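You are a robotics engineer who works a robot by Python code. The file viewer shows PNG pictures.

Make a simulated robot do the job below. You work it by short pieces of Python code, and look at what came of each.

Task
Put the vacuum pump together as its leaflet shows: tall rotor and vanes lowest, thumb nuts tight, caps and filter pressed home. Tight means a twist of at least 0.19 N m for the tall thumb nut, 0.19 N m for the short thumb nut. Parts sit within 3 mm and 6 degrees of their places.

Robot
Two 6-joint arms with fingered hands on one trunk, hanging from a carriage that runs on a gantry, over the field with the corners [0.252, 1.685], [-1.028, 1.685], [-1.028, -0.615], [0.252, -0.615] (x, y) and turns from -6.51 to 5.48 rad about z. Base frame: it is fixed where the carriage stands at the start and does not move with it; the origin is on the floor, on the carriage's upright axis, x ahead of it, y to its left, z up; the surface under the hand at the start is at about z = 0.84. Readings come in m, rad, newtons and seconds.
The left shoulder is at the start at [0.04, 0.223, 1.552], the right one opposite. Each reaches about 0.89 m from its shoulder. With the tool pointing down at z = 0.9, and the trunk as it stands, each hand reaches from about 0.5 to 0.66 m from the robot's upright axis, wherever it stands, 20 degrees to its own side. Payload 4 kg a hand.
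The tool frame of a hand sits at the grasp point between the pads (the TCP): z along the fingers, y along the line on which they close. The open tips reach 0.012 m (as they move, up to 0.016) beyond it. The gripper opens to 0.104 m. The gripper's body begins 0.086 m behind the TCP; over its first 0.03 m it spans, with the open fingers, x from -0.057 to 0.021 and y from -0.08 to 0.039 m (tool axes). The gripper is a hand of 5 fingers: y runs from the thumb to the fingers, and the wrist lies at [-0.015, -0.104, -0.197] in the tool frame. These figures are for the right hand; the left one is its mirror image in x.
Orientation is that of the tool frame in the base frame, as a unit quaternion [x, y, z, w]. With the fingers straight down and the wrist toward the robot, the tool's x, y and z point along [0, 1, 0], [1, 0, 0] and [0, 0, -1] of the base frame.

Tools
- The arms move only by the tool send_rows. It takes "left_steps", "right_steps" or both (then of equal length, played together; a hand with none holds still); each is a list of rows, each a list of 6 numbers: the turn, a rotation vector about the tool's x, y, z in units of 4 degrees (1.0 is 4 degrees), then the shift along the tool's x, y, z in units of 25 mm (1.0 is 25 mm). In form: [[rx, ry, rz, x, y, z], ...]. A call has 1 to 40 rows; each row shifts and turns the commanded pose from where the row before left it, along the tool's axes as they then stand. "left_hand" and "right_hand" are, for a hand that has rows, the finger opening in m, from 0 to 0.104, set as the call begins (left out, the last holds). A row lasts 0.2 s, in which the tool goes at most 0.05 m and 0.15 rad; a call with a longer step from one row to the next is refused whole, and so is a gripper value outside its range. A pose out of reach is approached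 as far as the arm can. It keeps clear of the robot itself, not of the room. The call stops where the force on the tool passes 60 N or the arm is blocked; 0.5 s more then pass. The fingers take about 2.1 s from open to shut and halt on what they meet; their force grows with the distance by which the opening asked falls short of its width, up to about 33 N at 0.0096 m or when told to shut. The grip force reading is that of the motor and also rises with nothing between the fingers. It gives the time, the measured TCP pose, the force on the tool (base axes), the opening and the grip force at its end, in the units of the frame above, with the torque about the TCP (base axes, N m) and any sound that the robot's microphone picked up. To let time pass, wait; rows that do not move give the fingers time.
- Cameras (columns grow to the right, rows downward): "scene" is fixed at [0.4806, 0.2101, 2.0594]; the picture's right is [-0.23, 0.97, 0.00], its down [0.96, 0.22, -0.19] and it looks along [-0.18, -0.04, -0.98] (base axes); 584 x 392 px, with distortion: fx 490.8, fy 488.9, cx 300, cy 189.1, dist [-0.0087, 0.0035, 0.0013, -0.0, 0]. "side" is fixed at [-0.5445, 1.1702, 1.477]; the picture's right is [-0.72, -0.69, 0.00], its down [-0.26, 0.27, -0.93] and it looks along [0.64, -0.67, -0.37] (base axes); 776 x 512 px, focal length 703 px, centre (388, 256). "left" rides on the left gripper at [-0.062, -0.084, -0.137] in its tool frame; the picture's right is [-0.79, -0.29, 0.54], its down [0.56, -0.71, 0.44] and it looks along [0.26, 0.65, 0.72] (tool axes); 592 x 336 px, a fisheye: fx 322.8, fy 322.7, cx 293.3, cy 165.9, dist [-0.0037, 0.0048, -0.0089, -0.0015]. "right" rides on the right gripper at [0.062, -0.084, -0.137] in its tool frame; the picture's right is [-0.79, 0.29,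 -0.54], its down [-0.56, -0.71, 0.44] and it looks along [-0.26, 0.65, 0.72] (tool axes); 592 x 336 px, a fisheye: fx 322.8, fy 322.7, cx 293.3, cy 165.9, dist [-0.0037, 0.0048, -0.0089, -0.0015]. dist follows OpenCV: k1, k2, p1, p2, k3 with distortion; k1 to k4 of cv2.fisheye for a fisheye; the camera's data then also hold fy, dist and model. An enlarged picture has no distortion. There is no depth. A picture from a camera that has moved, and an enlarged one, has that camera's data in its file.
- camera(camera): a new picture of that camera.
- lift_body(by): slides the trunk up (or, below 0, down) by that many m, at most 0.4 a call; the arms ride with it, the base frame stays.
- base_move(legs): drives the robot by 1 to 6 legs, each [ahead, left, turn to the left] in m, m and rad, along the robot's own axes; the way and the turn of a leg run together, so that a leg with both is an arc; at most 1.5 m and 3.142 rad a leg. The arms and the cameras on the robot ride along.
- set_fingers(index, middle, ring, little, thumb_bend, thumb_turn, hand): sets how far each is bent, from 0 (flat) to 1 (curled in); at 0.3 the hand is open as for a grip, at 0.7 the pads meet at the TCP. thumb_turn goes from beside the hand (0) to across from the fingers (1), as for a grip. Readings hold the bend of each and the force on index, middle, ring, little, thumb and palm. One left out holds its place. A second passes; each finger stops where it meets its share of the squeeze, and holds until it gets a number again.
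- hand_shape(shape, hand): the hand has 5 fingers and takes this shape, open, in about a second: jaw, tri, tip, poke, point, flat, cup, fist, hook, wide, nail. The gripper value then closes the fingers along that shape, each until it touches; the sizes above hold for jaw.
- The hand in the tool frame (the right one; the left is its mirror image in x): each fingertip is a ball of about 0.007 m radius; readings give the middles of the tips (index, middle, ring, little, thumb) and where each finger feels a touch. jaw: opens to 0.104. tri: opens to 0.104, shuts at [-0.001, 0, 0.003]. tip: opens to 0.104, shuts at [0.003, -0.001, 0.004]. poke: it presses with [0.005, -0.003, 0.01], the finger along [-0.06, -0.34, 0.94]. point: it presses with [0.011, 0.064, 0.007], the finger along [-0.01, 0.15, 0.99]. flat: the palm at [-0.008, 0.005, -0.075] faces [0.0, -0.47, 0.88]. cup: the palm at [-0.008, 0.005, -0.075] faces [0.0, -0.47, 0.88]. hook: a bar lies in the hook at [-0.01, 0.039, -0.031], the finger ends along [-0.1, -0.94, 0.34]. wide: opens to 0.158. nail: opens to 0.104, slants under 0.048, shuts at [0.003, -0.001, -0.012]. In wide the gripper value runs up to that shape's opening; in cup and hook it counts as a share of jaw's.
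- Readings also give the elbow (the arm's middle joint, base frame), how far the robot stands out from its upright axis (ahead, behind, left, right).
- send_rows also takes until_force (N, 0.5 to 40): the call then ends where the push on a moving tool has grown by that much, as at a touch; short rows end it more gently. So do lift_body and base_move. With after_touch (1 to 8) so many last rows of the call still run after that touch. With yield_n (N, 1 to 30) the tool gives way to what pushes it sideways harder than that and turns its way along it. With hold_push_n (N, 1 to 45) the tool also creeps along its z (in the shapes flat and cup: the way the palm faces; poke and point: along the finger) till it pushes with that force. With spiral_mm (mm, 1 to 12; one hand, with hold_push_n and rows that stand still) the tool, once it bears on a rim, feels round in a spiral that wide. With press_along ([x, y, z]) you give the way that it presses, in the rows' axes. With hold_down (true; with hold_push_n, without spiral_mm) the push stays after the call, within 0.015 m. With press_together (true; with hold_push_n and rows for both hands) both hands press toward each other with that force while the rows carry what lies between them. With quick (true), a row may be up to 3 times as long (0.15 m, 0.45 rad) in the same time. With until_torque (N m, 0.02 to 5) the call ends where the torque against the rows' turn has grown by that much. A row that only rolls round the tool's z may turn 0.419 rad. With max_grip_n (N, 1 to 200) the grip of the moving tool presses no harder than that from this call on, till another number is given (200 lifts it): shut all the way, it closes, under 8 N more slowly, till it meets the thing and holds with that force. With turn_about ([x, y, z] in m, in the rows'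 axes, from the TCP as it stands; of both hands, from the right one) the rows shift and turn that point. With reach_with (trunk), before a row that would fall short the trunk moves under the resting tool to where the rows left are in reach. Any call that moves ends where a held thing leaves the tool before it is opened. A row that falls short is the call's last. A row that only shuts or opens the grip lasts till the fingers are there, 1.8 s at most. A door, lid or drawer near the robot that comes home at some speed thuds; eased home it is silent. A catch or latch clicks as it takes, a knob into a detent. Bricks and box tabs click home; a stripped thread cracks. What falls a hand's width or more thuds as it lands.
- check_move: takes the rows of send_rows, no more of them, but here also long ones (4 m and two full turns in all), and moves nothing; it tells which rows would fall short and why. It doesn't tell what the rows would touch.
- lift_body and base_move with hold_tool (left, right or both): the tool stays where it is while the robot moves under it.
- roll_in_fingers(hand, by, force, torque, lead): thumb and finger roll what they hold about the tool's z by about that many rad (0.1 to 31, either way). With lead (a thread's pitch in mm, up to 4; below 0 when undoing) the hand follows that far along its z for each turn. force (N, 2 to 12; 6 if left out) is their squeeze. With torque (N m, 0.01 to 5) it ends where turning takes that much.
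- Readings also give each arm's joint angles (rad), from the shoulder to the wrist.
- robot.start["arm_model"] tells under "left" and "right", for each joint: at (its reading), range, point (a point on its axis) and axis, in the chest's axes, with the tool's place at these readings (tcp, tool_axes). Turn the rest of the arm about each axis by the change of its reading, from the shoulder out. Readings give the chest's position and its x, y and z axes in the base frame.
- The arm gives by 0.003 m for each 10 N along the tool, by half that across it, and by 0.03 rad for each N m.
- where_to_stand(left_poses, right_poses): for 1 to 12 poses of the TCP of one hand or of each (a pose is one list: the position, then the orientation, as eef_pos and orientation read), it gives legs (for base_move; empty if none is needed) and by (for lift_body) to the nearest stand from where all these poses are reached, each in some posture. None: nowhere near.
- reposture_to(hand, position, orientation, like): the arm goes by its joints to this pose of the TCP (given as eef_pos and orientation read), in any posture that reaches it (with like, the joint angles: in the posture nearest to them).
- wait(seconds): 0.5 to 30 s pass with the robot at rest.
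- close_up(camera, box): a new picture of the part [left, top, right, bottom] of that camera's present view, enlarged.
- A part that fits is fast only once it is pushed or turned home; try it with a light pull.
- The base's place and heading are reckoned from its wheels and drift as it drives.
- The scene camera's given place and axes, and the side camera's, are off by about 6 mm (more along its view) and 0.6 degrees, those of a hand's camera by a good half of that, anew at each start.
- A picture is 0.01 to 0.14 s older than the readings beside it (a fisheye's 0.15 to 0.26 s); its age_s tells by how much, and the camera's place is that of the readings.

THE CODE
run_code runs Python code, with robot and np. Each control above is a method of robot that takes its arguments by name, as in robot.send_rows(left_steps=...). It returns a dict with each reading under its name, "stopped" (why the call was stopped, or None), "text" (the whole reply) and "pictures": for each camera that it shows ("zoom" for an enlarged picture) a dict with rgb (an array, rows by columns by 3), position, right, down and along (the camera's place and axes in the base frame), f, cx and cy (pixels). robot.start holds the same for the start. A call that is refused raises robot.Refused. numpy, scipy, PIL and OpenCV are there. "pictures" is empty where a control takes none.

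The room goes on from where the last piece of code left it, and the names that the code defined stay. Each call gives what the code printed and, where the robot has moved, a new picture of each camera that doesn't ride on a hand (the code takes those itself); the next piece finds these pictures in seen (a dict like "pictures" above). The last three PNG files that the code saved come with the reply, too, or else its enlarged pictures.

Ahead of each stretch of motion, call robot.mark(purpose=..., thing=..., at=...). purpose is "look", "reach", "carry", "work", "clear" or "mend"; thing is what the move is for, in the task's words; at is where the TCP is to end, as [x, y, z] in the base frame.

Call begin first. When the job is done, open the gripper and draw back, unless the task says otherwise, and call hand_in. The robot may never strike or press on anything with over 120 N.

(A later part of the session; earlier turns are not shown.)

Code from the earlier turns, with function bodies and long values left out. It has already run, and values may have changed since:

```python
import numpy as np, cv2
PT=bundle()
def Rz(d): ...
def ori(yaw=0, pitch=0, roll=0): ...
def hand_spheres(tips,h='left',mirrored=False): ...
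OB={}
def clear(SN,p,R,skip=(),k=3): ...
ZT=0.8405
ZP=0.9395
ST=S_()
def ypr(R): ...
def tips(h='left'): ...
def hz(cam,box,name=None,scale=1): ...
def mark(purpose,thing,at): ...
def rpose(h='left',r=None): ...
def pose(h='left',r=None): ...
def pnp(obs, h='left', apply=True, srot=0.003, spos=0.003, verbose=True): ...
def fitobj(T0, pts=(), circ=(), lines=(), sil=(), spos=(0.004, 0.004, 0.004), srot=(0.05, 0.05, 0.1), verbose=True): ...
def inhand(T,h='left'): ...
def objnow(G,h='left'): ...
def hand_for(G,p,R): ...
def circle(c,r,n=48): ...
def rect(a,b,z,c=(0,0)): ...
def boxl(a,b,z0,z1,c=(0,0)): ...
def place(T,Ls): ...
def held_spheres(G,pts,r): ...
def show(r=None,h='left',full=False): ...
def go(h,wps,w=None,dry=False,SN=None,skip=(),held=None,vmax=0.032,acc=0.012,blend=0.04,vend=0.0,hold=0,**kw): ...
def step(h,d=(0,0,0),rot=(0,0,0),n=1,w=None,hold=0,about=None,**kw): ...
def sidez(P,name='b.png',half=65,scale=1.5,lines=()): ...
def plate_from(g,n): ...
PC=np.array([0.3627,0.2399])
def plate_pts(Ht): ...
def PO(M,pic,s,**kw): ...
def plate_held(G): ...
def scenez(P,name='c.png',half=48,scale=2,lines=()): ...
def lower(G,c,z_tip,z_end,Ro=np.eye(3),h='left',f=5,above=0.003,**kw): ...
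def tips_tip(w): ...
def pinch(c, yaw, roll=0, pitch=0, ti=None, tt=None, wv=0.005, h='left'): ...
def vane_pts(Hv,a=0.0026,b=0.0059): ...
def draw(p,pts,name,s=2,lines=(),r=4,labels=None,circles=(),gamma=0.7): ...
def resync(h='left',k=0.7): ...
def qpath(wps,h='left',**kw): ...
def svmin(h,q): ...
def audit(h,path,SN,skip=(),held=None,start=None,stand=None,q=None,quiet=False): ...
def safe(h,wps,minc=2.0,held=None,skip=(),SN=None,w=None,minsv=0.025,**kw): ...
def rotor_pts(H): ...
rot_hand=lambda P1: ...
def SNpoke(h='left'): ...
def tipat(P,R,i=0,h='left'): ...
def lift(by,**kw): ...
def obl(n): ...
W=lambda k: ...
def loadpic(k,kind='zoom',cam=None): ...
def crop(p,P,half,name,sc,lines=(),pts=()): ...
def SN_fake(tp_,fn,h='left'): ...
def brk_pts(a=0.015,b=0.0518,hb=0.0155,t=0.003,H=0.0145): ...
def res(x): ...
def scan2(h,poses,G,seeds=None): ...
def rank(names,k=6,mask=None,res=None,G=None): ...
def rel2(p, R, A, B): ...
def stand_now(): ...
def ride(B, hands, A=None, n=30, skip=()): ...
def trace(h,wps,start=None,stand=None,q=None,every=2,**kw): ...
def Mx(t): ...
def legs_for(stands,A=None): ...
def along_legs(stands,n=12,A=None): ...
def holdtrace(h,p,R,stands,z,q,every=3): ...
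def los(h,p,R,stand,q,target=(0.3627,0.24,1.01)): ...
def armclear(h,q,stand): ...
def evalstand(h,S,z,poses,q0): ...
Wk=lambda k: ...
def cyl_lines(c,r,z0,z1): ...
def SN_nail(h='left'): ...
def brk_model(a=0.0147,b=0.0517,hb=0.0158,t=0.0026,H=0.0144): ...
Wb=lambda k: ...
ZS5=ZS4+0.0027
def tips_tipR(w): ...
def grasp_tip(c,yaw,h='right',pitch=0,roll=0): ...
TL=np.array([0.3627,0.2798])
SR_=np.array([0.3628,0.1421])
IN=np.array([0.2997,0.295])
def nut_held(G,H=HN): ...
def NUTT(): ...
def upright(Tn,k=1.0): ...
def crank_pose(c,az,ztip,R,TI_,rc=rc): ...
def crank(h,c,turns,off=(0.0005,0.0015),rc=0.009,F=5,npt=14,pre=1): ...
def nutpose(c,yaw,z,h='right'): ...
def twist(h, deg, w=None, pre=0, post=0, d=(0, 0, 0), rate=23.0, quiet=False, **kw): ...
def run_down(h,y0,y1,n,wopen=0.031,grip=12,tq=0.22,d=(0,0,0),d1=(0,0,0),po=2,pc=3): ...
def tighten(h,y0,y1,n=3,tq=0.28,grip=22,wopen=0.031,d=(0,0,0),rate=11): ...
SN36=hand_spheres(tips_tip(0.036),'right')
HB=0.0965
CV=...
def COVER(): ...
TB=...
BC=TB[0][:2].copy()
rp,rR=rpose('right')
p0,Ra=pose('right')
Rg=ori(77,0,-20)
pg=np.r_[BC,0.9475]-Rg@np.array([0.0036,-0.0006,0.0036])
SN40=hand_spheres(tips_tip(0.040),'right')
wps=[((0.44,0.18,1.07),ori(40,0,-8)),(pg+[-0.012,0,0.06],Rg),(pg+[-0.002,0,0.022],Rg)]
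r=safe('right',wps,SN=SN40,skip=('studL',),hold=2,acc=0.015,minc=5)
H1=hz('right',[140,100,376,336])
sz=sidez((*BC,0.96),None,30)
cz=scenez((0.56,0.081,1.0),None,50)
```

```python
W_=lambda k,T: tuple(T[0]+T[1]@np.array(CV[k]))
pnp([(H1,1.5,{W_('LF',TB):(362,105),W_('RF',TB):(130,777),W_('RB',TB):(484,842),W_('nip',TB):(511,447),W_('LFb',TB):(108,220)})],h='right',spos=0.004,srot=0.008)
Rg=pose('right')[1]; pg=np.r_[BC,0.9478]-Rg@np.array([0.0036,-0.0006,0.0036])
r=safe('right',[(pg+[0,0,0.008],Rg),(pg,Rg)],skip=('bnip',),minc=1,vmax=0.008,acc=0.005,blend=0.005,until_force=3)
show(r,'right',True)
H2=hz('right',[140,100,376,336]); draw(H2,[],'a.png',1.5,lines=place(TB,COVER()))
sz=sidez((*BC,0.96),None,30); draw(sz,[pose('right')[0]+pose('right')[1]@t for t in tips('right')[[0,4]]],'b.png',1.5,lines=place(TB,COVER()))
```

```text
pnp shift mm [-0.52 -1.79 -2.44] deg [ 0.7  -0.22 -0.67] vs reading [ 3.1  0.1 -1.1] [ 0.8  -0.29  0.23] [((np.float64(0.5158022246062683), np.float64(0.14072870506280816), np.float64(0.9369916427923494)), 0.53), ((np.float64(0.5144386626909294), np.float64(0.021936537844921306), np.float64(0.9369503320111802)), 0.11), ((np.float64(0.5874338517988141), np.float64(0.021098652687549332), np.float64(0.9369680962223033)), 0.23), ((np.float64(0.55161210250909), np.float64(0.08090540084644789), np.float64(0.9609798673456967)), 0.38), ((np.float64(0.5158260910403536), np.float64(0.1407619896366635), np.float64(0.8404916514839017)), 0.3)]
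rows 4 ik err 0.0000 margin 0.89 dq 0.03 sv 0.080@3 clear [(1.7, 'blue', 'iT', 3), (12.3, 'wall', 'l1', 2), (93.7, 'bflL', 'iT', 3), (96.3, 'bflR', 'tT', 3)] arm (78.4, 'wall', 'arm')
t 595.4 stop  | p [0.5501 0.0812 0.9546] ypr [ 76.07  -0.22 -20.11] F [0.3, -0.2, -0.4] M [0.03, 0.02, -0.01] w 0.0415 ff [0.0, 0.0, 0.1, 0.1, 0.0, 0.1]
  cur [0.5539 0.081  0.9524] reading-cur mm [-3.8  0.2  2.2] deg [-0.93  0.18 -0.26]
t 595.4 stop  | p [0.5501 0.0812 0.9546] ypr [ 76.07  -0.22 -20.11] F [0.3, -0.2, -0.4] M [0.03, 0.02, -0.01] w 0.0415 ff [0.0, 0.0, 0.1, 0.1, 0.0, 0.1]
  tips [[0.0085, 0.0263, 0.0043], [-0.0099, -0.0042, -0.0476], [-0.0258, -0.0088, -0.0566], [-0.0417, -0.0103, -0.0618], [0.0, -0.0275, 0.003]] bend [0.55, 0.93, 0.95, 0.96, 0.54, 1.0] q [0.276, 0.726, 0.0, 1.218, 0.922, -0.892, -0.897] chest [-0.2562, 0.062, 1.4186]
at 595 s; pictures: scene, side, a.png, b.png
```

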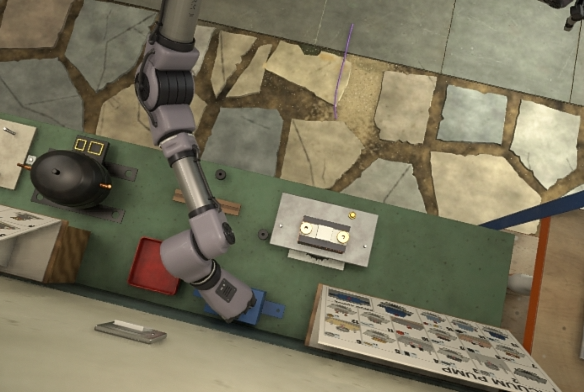

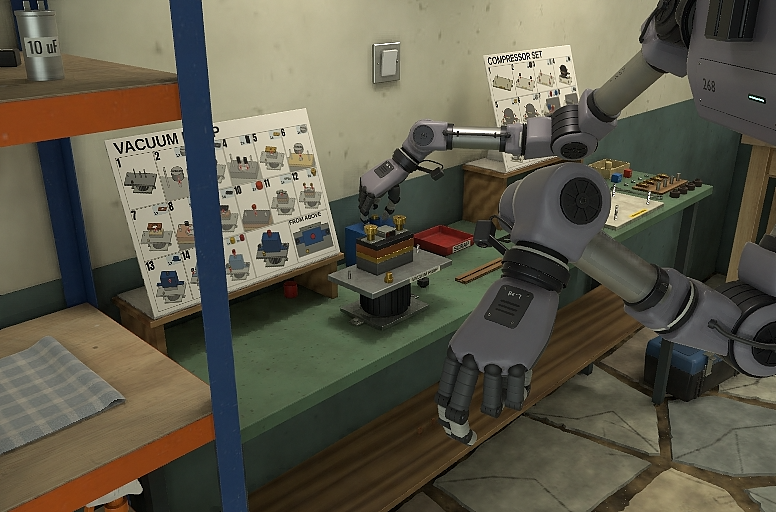

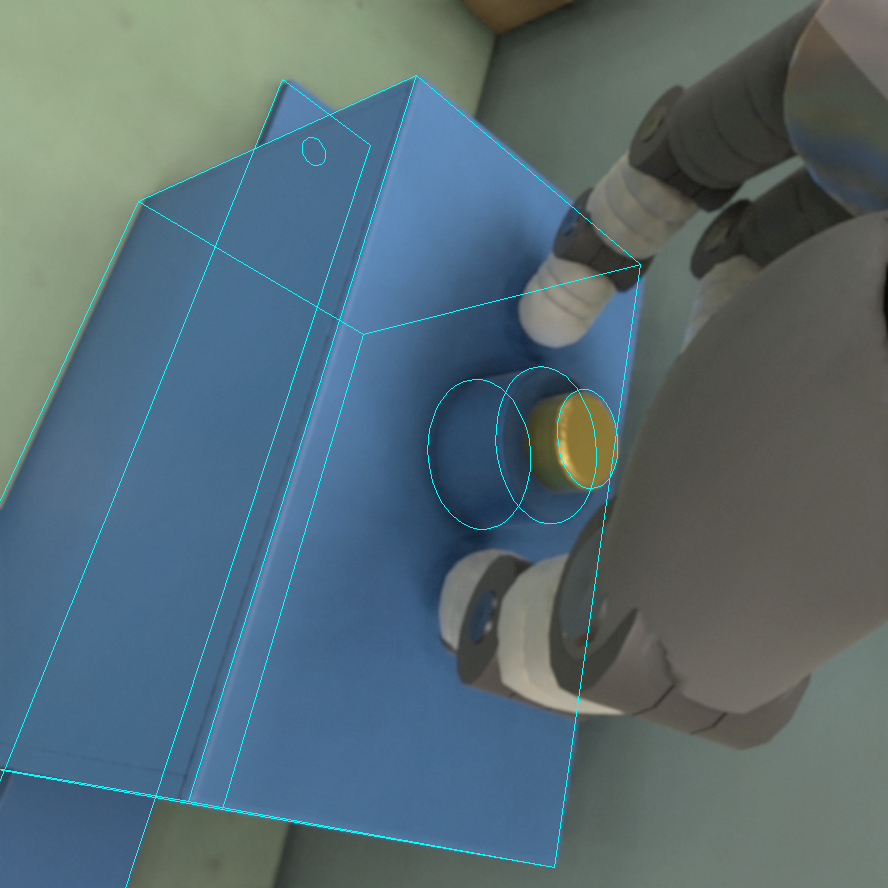

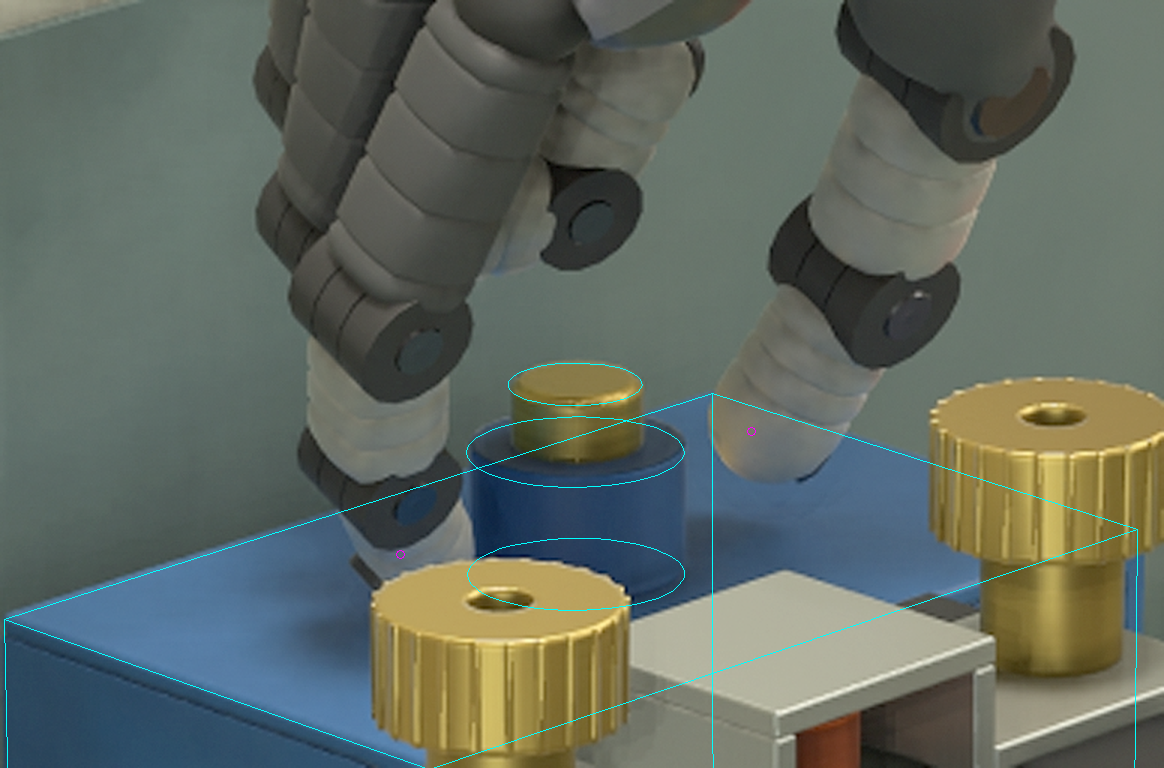

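```python
r=step('right',(0.0008,0,-0.0015),n=1,w=0.0,hold=4,max_grip_n=20); show(r,'right',True)
H2=hz('right',[140,100,376,336]); draw(H2,[],'a.png',1.5,lines=place(TB,COVER()))
sz=sidez((*BC,0.96),None,30); draw(sz,[pose('right')[0]+pose('right')[1]@t for t in tips('right')[[0,4]]],'b.png',1.5,lines=place(TB,COVER()))
cz=scenez((0.552,0.081,0.92),None,55); draw(cz,[],'c.png',2,lines=place(TB,COVER()))
```

```text
t 596.9 stop  | p [0.5527 0.083  0.9541] ypr [ 76.12  -0.02 -19.84] F [1.0, 1.5, 1.4] M [0.07, -0.01, -0.02] w 0.0227 ff [7.6, 0.0, 0.0, 0.0, 5.2, 0.1]
  extra {'right_mean force': [-0.03, 0.91, 2.3], 'right_touch': [[0.007, 0.0132, 0.007], None, None, None, [-0.0001, -0.0137, 0.0037]]}
  cur [0.5547 0.081  0.9509] reading-cur mm [-2.   2.   3.2] deg [-0.68  0.39 -0.21]
t 596.9 stop  | p [0.5527 0.083  0.9541] ypr [ 76.12  -0.02 -19.84] F [1.0, 1.5, 1.4] M [0.07, -0.01, -0.02] w 0.0227 ff [7.6, 0.0, 0.0, 0.0, 5.2, 0.1]
  tips [[0.0064, 0.0167, 0.004], [-0.0101, -0.0032, -0.0483], [-0.0256, -0.0066, -0.0559], [-0.0414, -0.0104, -0.0632], [0.0006, -0.0197, 0.0029]] bend [0.63, 0.93, 0.96, 0.97, 0.6, 1.0] q [0.283, 0.723, 0.0, 1.208, 0.925, -0.888, -0.904] chest [-0.256, 0.0621, 1.4186]
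  extra {'right_mean force': [-0.03, 0.91, 2.3], 'right_touch': [[0.007, 0.0132, 0.007], None, None, None, [-0.0001, -0.0137, 0.0037]]}
at 597 s; pictures: scene, side, a.png, b.png, c.png
```

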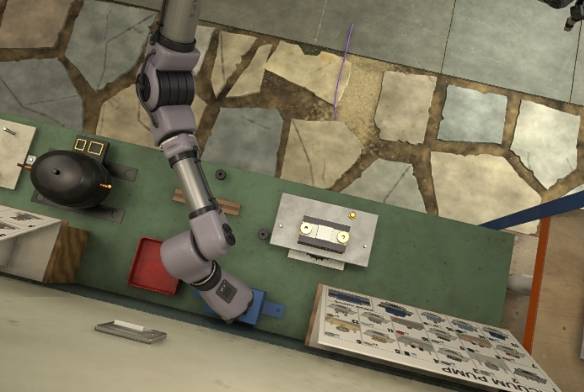

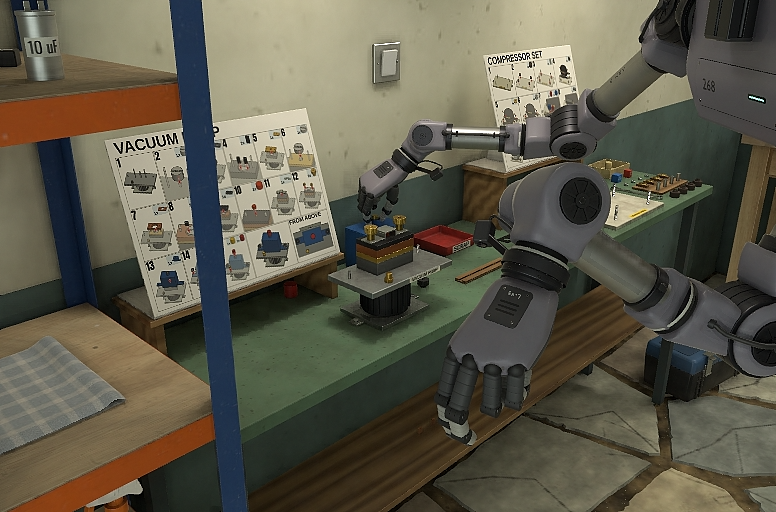

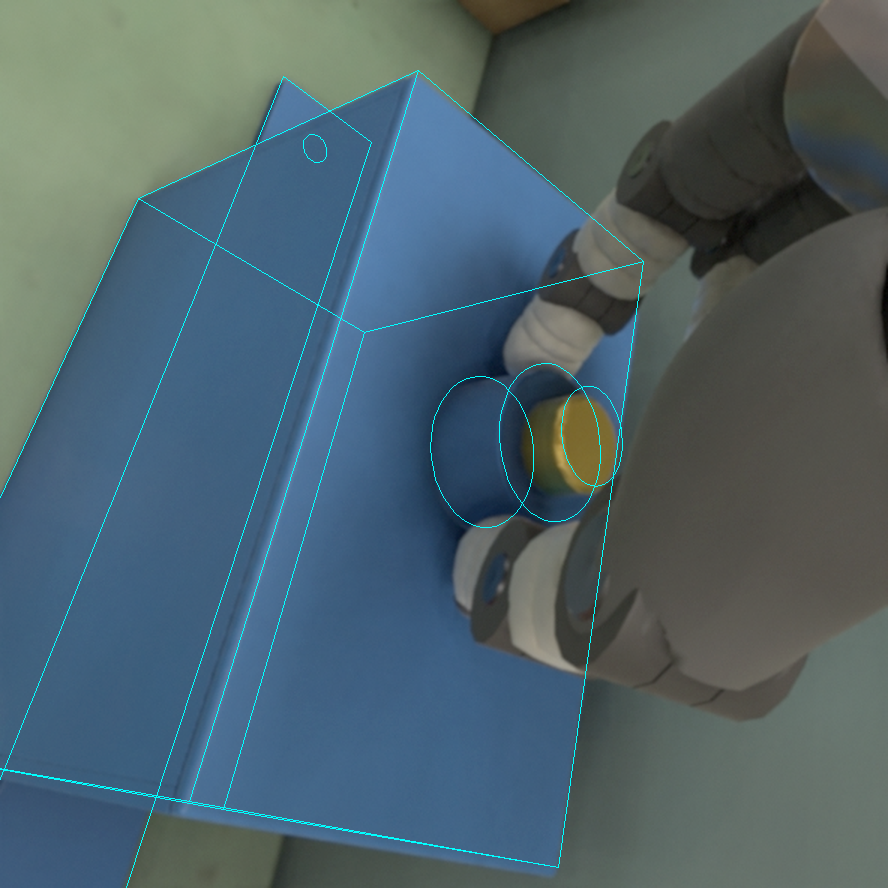

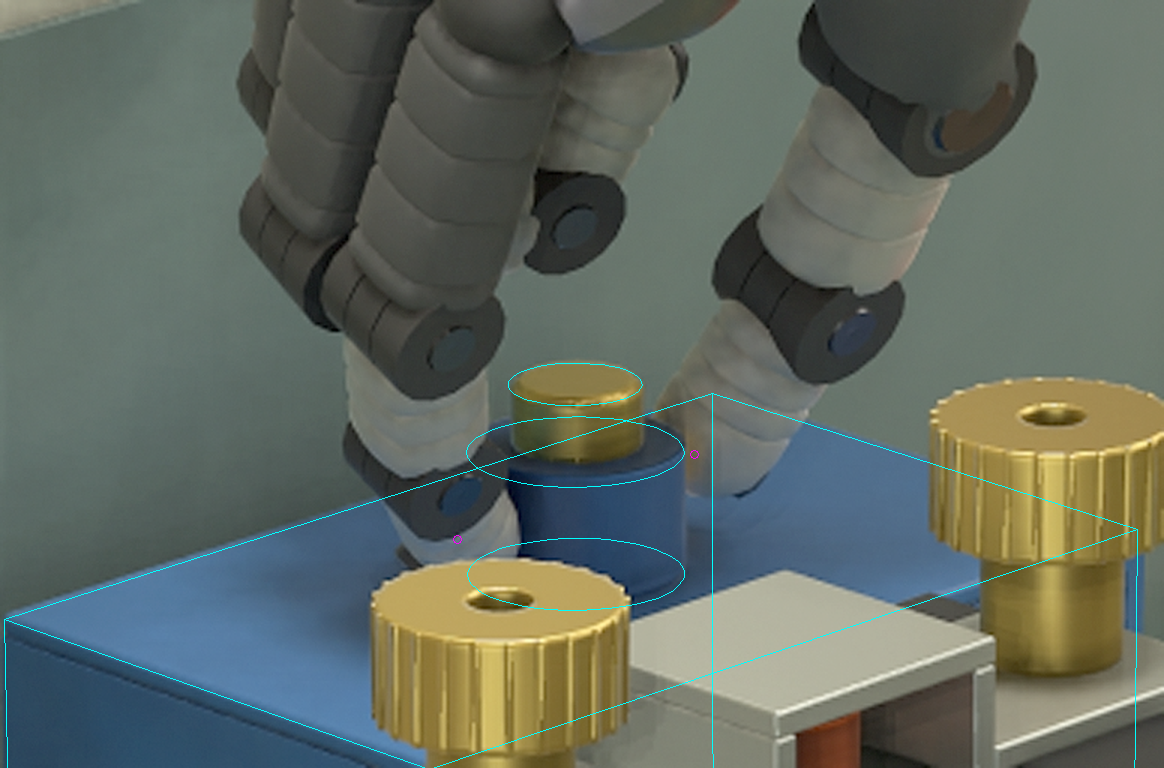

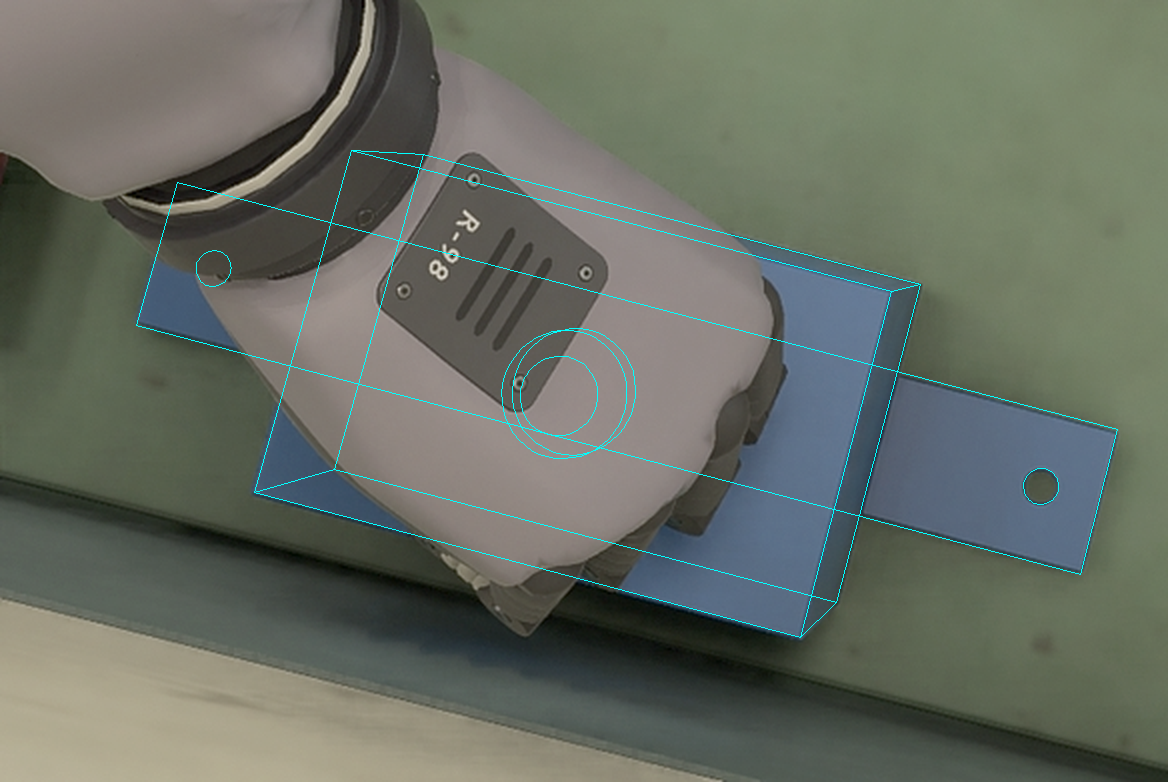

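```python
pnp([(H2,1.5,{W_('LF',TB):(415,75),W_('RF',TB):(183,814),W_('RB',TB):(554,877),W_('nip',TB):(587,442),W_('LFb',TB):(137,200)})],h='right',spos=0.004,srot=0.008)
GC=inhand(TB,'right'); OB.pop('blue'); OB.pop('bnip'); OB.pop('bflL'); OB.pop('bflR')
pseat,Rseat=hand_for(GC,(*PC,ZP),np.eye(3)); print(pseat,ypr(Rseat))
mark('carry','blue cover',pseat)
p0,Ra=pose('right')
r=go('right',[(p0+[-0.002,0,0.013],Ra)],pre=3,vmax=0.008,acc=0.005,hold=2); show(r,'right',True)
Tc=objnow(GC,'right')
H2=hz('right',[140,100,376,336]); draw(H2,[],'a.png',1.5,lines=place(Tc,COVER()))
cz=scenez((0.552,0.081,0.92),None,55); draw(cz,[],'c.png',2,lines=place(Tc,COVER()))
```

```text
pnp shift mm [0.38 1.35 0.25] deg [-0.29  0.13 -0.07] vs reading [ 2.3 -0.7 -2.9] [ 0.39 -0.27  0.14] [((np.float64(0.5158022246062683), np.float64(0.14072870506280816), np.float64(0.9369916427923494)), 0.03), ((np.float64(0.5144386626909294), np.float64(0.021936537844921306), np.float64(0.9369503320111802)), 0.24), ((np.float64(0.5874338517988141), np.float64(0.021098652687549332), np.float64(0.9369680962223033)), 0.17), ((np.float64(0.55161210250909), np.float64(0.08090540084644789), np.float64(0.9609798673456967)), 0.36), ((np.float64(0.5158260910403536), np.float64(0.1407619896366635), np.float64(0.8404916514839017)), 0.17)]
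[0.3661 0.2413 1.0502] [ 76.9146   0.3938 -19.9956]
t 598.8 stop  | p [0.5494 0.081  0.9662] ypr [ 76.19  -0.27 -19.87] F [0.3, 0.2, -3.6] M [-0.01, -0.04, -0.01] w 0.0205 ff [16.7, 0.1, 0.0, 0.0, 17.0, 0.1]
  extra {'right_mean force': [0.1, 0.06, -4.25], 'right_touch': [[0.0054, 0.0119, 0.0042], None, None, None, [-0.0018, -0.0124, 0.0024]]}
  cur [0.553  0.0823 0.9642] reading-cur mm [-3.6 -1.3  2. ] deg [-0.63  0.3  -0.06]
t 598.8 stop  | p [0.5494 0.081  0.9662] ypr [ 76.19  -0.27 -19.87] F [0.3, 0.2, -3.6] M [-0.01, -0.04, -0.01] w 0.0205 ff [16.7, 0.1, 0.0, 0.0, 17.0, 0.1]
  tips [[0.007, 0.015, 0.0036], [-0.0102, -0.0011, -0.0591], [-0.0269, -0.0052, -0.0647], [-0.0428, -0.0073, -0.071], [-0.0022, -0.0178, 0.0025]] bend [0.64, 1.0, 1.0, 1.0, 0.61, 1.0] q [0.262, 0.745, 0.0, 1.262, 0.922, -0.908, -0.86] chest [-0.2565, 0.0619, 1.4186]
  extra {'right_mean force': [0.1, 0.06, -4.25], 'right_touch': [[0.0054, 0.0119, 0.0042], None, None, None, [-0.0018, -0.0124, 0.0024]]}
at 599 s; pictures: scene, side, a.png, c.png
```

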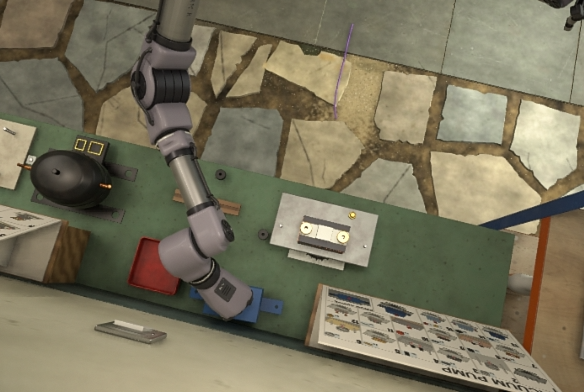

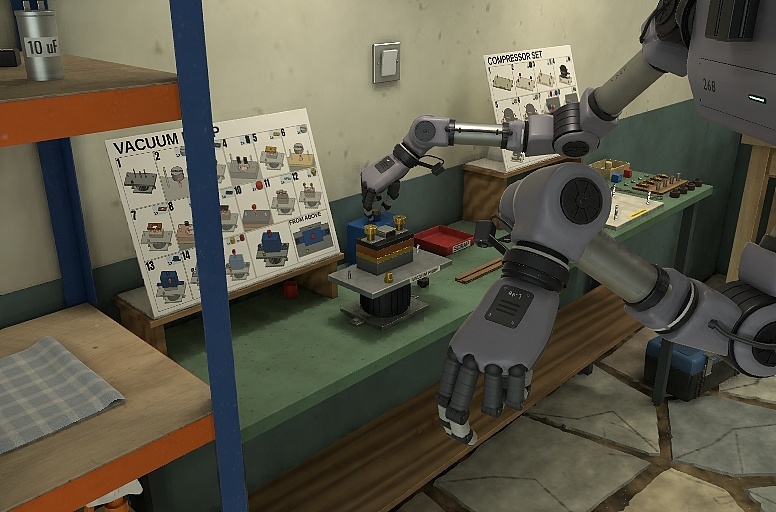

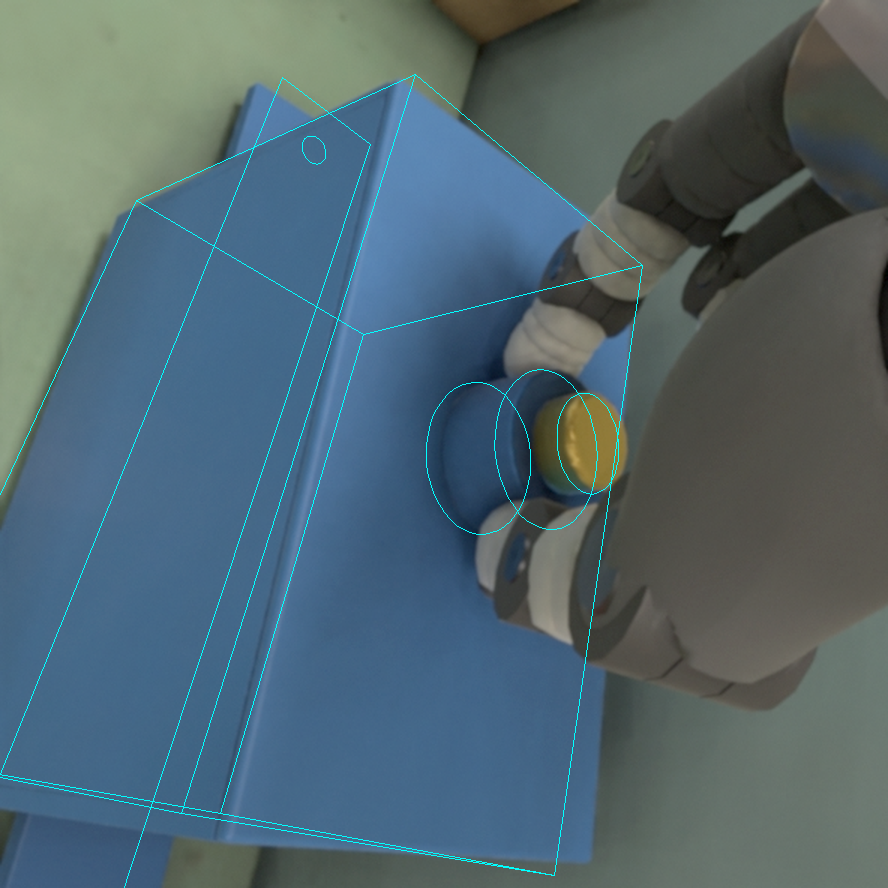

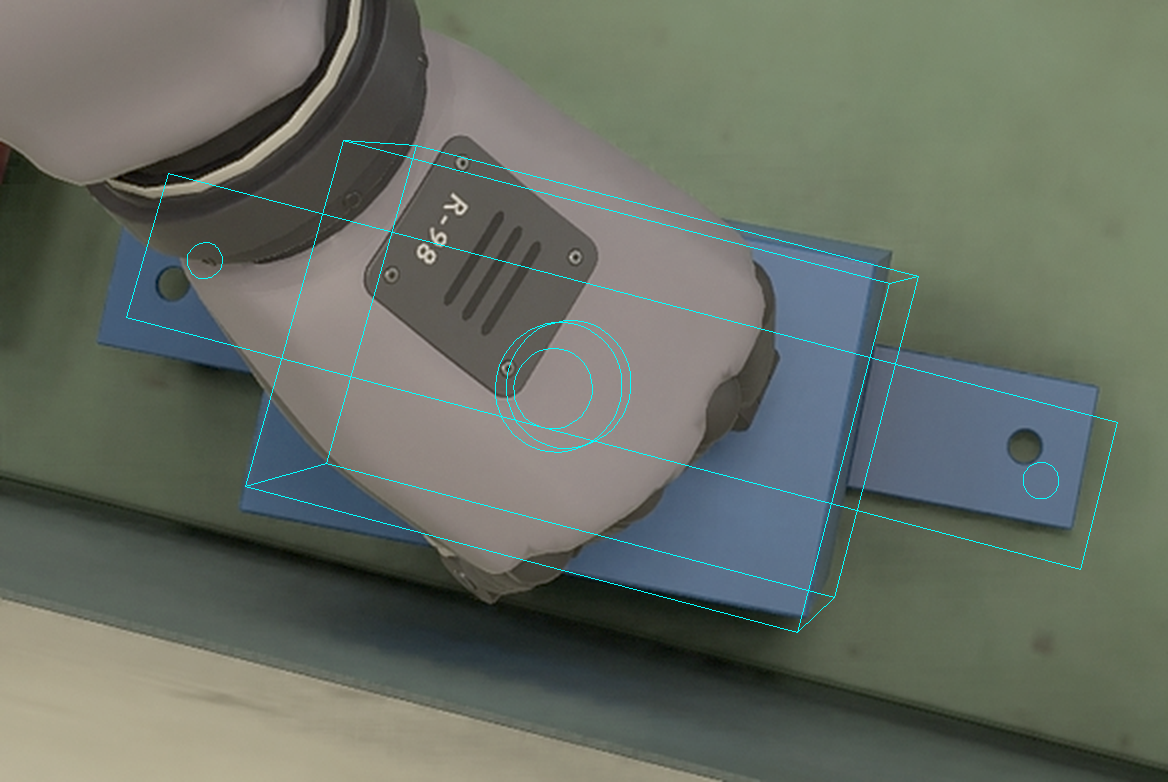

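```python
CV.update(fLF=(-0.016,0.1115,0.0045),fLB=(0.016,0.1115,0.0045),fRB=(0.016,-0.1115,0.0045),fRF=(-0.016,-0.1115,0.0045))
Tc=fitobj(Tc,pts=PO(CV,cz,2,LF=(872,262),LB=(804,617),RB=(241,510),LFb=(891,251),hL=(1024,446),hR=(172,284),fLF=(1099,386),fLB=(1073,528),fRB=(98,342))+PO(CV,H2,1.5,LF=(402,79),RF=(222,841),RB=(590,862),nip=(596,444),LFb=(118,215)),spos=(0.01,0.01,0.01),srot=(0.1,0.1,0.2))
GC=inhand(Tc,'right')
def cover_held(G):
    P=[(x,y,z) for x in(-0.0315,0.0315) for y in np.linspace(-0.0545,0.0545,8) for z in(0.005,0.03,0.06,0.09)]+[(x,s*0.0545,z) for x in(-0.016,0,0.016) for s in(1,-1) for z in(0.005,0.03,0.06,0.09)]+[(x,s*y,0.004) for x in(-0.012,0.012) for s in(1,-1) for y in(0.07,0.085,0.107)]
    return held_spheres(G,P,0.005)
HC=cover_held(GC)
wps=[hand_for(GC,(0.515,0.075,0.90),Rz(2)),hand_for(GC,(0.455,0.09,1.03),Rz(0)),hand_for(GC,(0.40,0.16,1.05),Rz(0)),hand_for(GC,(*PC,1.05),Rz(0)),hand_for(GC,(*PC,1.04),Rz(0))]
print([ (np.round(p,3),np.round(ypr(R),1)) for p,R in wps])
go('right',wps,dry='check',held=HC,skip=('table',),vmax=0.026,acc=0.008,blend=0.05)
trace('right',wps,vmax=0.026,acc=0.008,blend=0.05,every=3)
```

```text
fit p [0.5494 0.0761 0.8559] rot deg [-2.11  0.41  2.99] sd [0.1  0.09 0.23] [0.09 0.09 0.05] res [0.9 0.4 0.2 0.2 0.7 0.3 0.2 0.4 0.2 0.6 1.5 1.6 1.  1.6]
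[(array([0.518, 0.077, 1.008]), array([ 75.3,   2.6, -19.8])), (array([0.458, 0.092, 1.138]), array([ 73.3,   2.6, -19.8])), (array([0.403, 0.162, 1.158]), array([ 73.3,   2.6, -19.8])), (array([0.366, 0.242, 1.158]), array([ 73.3,   2.6, -19.8])), (array([0.366, 0.242, 1.148]), array([ 73.3,   2.6, -19.8]))]
rows 18 ik err 0.0000 margin 0.36 dq 0.23 sv 0.011@9 clear [(9.6, 'nutL', 'held', 17), (9.6, 'nutR', 'held', 17), (15.4, 'wall', 'l1', 0), (24.4, 'studL', 'held', 17)] arm (82.2, 'wall', 'arm')
every row is in reach
0 [0.55  0.082 0.968] [ 76.   1. -20.] [ 0.26  0.75  1.27  0.93 -0.9  -0.86] e 0.0000 m 0.92 sv 0.084 elbow [ 0.18 -0.13  1.18]
3 [0.518 0.08  1.014] [ 75.   2. -20.] [ 0.07  0.88  1.56  0.93 -0.88 -0.59] e 0.0000 m 0.95 sv 0.088 elbow [ 0.17 -0.19  1.2 ]
6 [0.484 0.086 1.081] [ 74.   3. -20.] [-0.1   1.11  1.83  0.91 -0.84 -0.24] e 0.0000 m 0.68 sv 0.052 elbow [ 0.18 -0.24  1.26]
9 [0.446 0.109 1.139] [ 73.   3. -20.] [-0.22  1.34  2.03  0.86 -0.81  0.11] e 0.0000 m 0.48 sv 0.011 elbow [ 0.2  -0.26  1.34]
12 [0.403 0.167 1.156] [ 73.   3. -20.] [ 0.16  0.8   2.13  0.65 -1.39 -0.13] e 0.0000 m 0.38 sv 0.059 elbow [ 0.17 -0.16  1.19]
15 [0.371 0.23  1.157] [ 73.   3. -20.] [ 0.34  0.38  2.09  0.35 -1.64 -0.34] e 0.0000 m 0.37 sv 0.085 elbow [ 0.12 -0.03  1.13]
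17 [0.366 0.242 1.148] [ 73.   3. -20.] [ 0.35  0.31  2.07  0.29 -1.64 -0.38] e 0.0000 m 0.37 sv 0.091 elbow [ 0.11 -0.01  1.12]
at 599 s; pictures: scene, side
```

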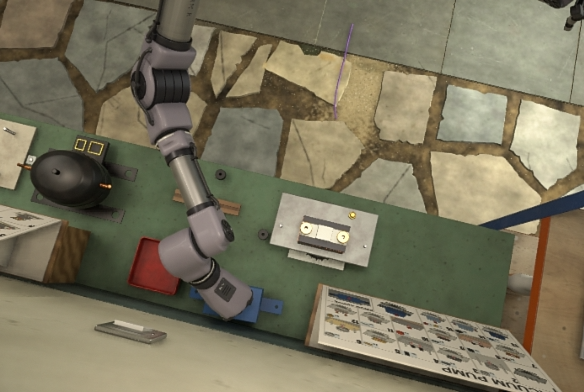

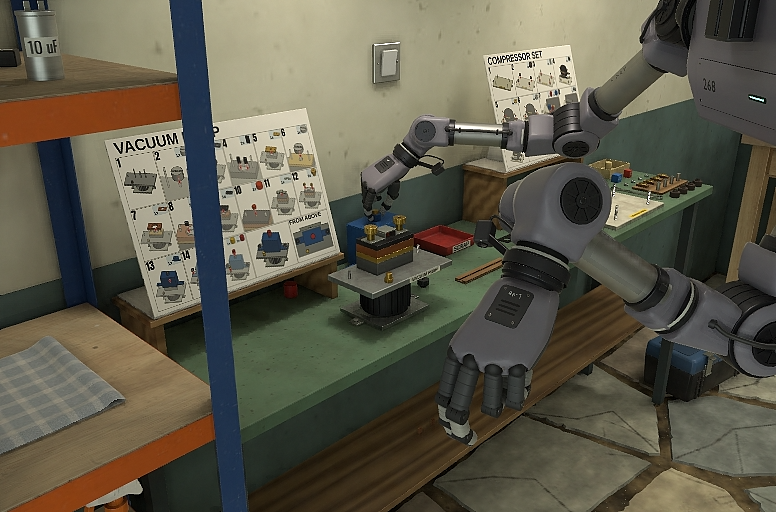

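```python
cands={'a':[((0.51,0.09,0.91),1),((0.46,0.14,0.99),0),((0.445,0.185,1.05),0)],
'b':[((0.51,0.10,0.92),1),((0.46,0.155,1.00),0),((0.44,0.20,1.052),0)],
'c':[((0.51,0.10,0.92),2),((0.465,0.15,1.00),6),((0.445,0.195,1.052),6)],
'd':[((0.51,0.10,0.92),0),((0.465,0.15,1.00),-5),((0.445,0.195,1.052),-5)]}
for k,L in cands.items():
    wps=[hand_for(GC,p,Rz(y)) for p,y in L]+[hand_for(GC,(*PC,1.05),Rz(0)),hand_for(GC,(*PC,1.04),Rz(0))]
    print(k,end=' '); go('right',wps,dry=True,held=HC,skip=('table',),vmax=0.026,acc=0.008,blend=0.04)
```

```text
a rows 17 ik err 0.0000 margin 0.36 dq 0.11 sv 0.080@8 clear [(9.6, 'nutL', 'held', 16), (9.6, 'nutR', 'held', 16), (13.5, 'leaflet', 'held', 8), (15.3, 'wall', 'l1', 0)] arm (82.1, 'wall', 'arm')
b rows 17 ik err 0.0000 margin 0.36 dq 0.11 sv 0.084@0 clear [(5.2, 'leaflet', 'held', 8), (9.6, 'nutL', 'held', 16), (9.6, 'nutR', 'held', 16), (15.2, 'wall', 'l1', 0)] arm (81.6, 'wall', 'arm')
c rows 17 ik err 0.0000 margin 0.36 dq 0.11 sv 0.082@8 clear [(9.6, 'nutL', 'held', 16), (9.6, 'nutR', 'held', 16), (11.3, 'leaflet', 'held', 8), (15.2, 'wall', 'l1', 0)] arm (81.6, 'wall', 'arm')
d rows 17 ik err 0.0000 margin 0.36 dq 0.12 sv 0.084@0 clear [(1.0, 'leaflet', 'held', 9), (9.6, 'nutL', 'held', 16), (9.6, 'nutR', 'held', 16), (15.2, 'wall', 'l1', 0)] arm (81.8, 'wall', 'arm')
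at 599 s; pictures: none, as the robot has not moved
```

```python
wps=[hand_for(GC,p,Rz(y)) for p,y in [((0.51,0.09,0.91),1),((0.457,0.137,0.99),0),((0.44,0.18,1.052),0)]]+[hand_for(GC,(*PC,1.052),Rz(0)),hand_for(GC,(*PC,1.04),Rz(0))]
r=safe('right',wps,held=HC,skip=('table',),vmax=0.024,acc=0.007,blend=0.04,minc=8,hold=3); show(r,'right',True)
Tc=objnow(GC,'right')
H2=hz('right',[40,0,376,336]); draw(H2,[PT['cLF'],PT['cRF'],(*IN,0.9577),(*SR_,0.9567)],'a.png',1.5,lines=place(Tc,COVER()))
sz=sidez((*PC,1.06),None,85); draw(sz,[],'b.png',1.5,lines=place(Tc,COVER()))
cz=scenez((*PC,1.05),None,66); draw(cz,[],'c.png',2,lines=place(Tc,COVER()))
```

```text
rows 18 ik err 0.0000 margin 0.36 dq 0.11 sv 0.076@9 clear [(9.6, 'nutL', 'held', 17), (9.6, 'nutR', 'held', 17), (15.2, 'wall', 'l1', 0), (17.6, 'leaflet', 'held', 9)] arm (81.8, 'wall', 'arm')
t 603.1 stop  | p [0.3635 0.2432 1.1507] ypr [ 73.29   1.97 -19.63] F [0.0, -0.1, -4.1] M [-0.02, 0.0, 0.01] w 0.0196 ff [17.4, 0.1, 0.1, 0.0, 17.7, 0.0]
  extra {'right_mean force': [0.09, 0.0, -4.15], 'right_touch': [[0.0059, 0.0117, 0.0033], None, None, None, [0.0004, -0.0134, 0.0033]]}
  cur [0.3658 0.242  1.1485] reading-cur mm [-2.3  1.2  2.2] deg [-0.5   0.38  0.03]
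t 603.1 stop  | p [0.3635 0.2432 1.1507] ypr [ 73.29   1.97 -19.63] F [0.0, -0.1, -4.1] M [-0.02, 0.0, 0.01] w 0.0196 ff [17.4, 0.1, 0.1, 0.0, 17.7, 0.0]
  tips [[0.0069, 0.016, 0.004], [-0.0102, -0.0011, -0.0591], [-0.0276, -0.0046, -0.0643], [-0.0428, -0.0073, -0.071], [0.0007, -0.0182, 0.0028]] bend [0.63, 1.0, 1.0, 1.0, 0.62, 1.0] q [0.356, 0.304, 0.0, 2.073, 0.29, -1.656, -0.38] chest [-0.2564, 0.0618, 1.4186]
  extra {'right_mean force': [0.09, 0.0, -4.15], 'right_touch': [[0.0059, 0.0117, 0.0033], None, None, None, [0.0004, -0.0134, 0.0033]]}
at 603 s; pictures: scene, side, a.png, b.png, c.png
```

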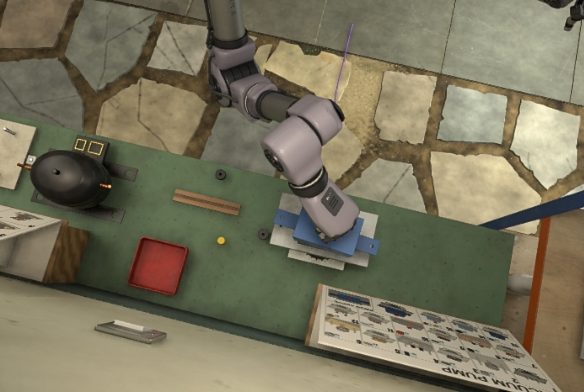

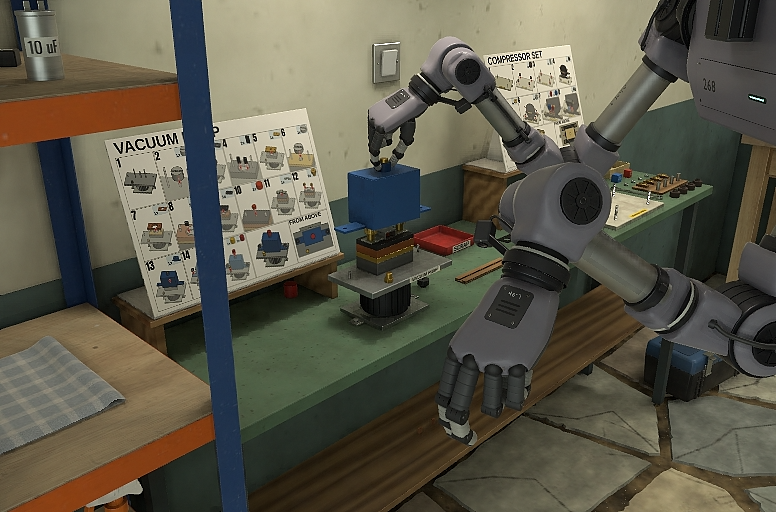

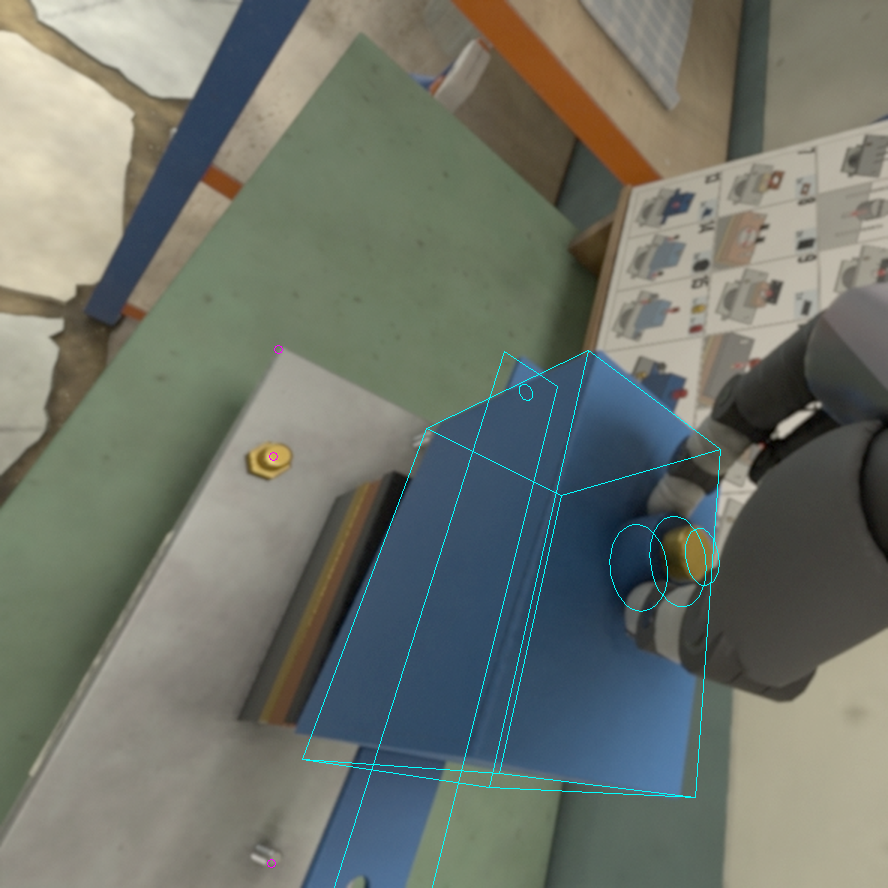

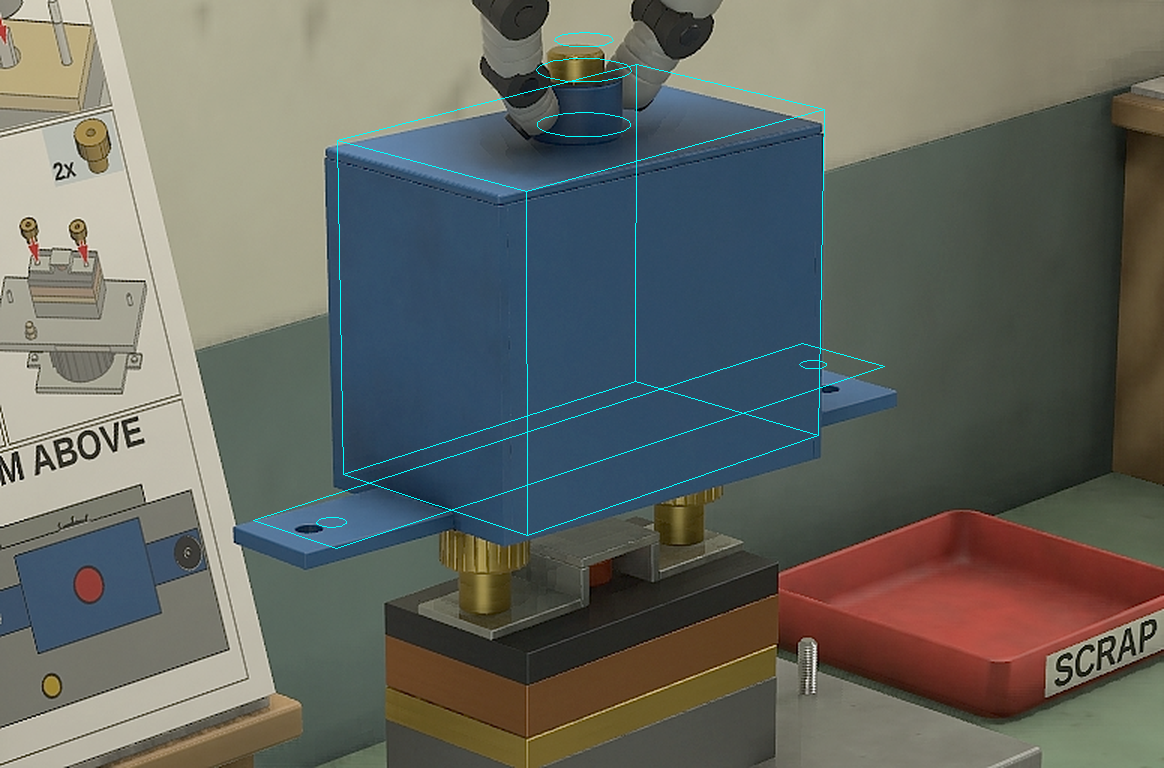

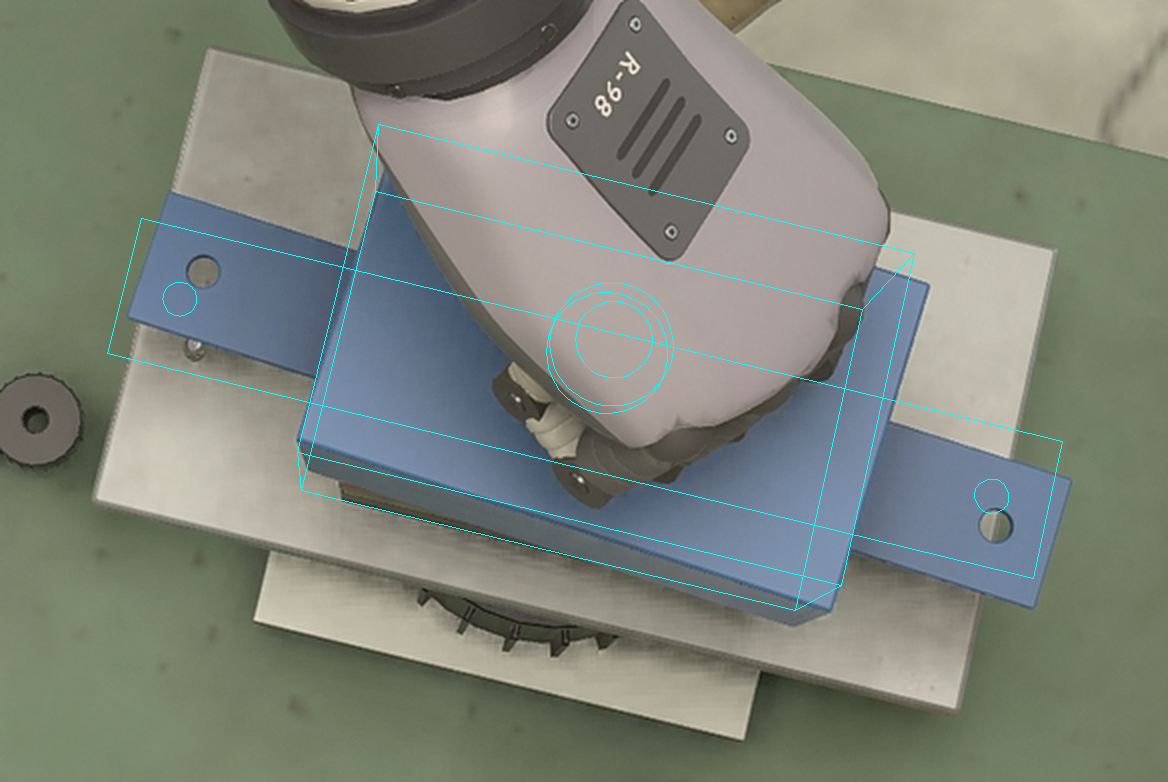

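```python
Tc=fitobj(Tc,pts=PO(CV,cz,2,LF=(929,285),LB=(832,610),RB=(297,440),hL=(996,526),hR=(203,272),fLF=(1072,480),fLB=(1034,608),fRF=(170,193),fRB=(129,317),LBb=(794,626))+PO(CV,sz,1.5,LB=(326,148),LF=(501,199),RF=(823,124),LFb=(502,542),RFb=(820,457),hL=(309,529),hR=(829,389),fLB=(235,526),fLF=(304,557),fRF=(897,392),nip=(577,52)),spos=(0.01,0.01,0.01),srot=(0.1,0.1,0.2))
draw(sz,[],'b.png',1.5,lines=place(Tc,COVER()))
```

```text
fit p [0.3615 0.2432 1.0364] rot deg [ 0.72  1.31 -4.24] sd [0.09 0.07 0.09] [0.05 0.08 0.05] res [0.2 0.5 0.6 0.2 0.2 0.4 0.3 0.7 0.3 0.5 0.6 0.4 0.8 0.9 0.5 0.3 0.9 0.6 1.3 0.3 0.4]
at 603 s; pictures: b.png
```

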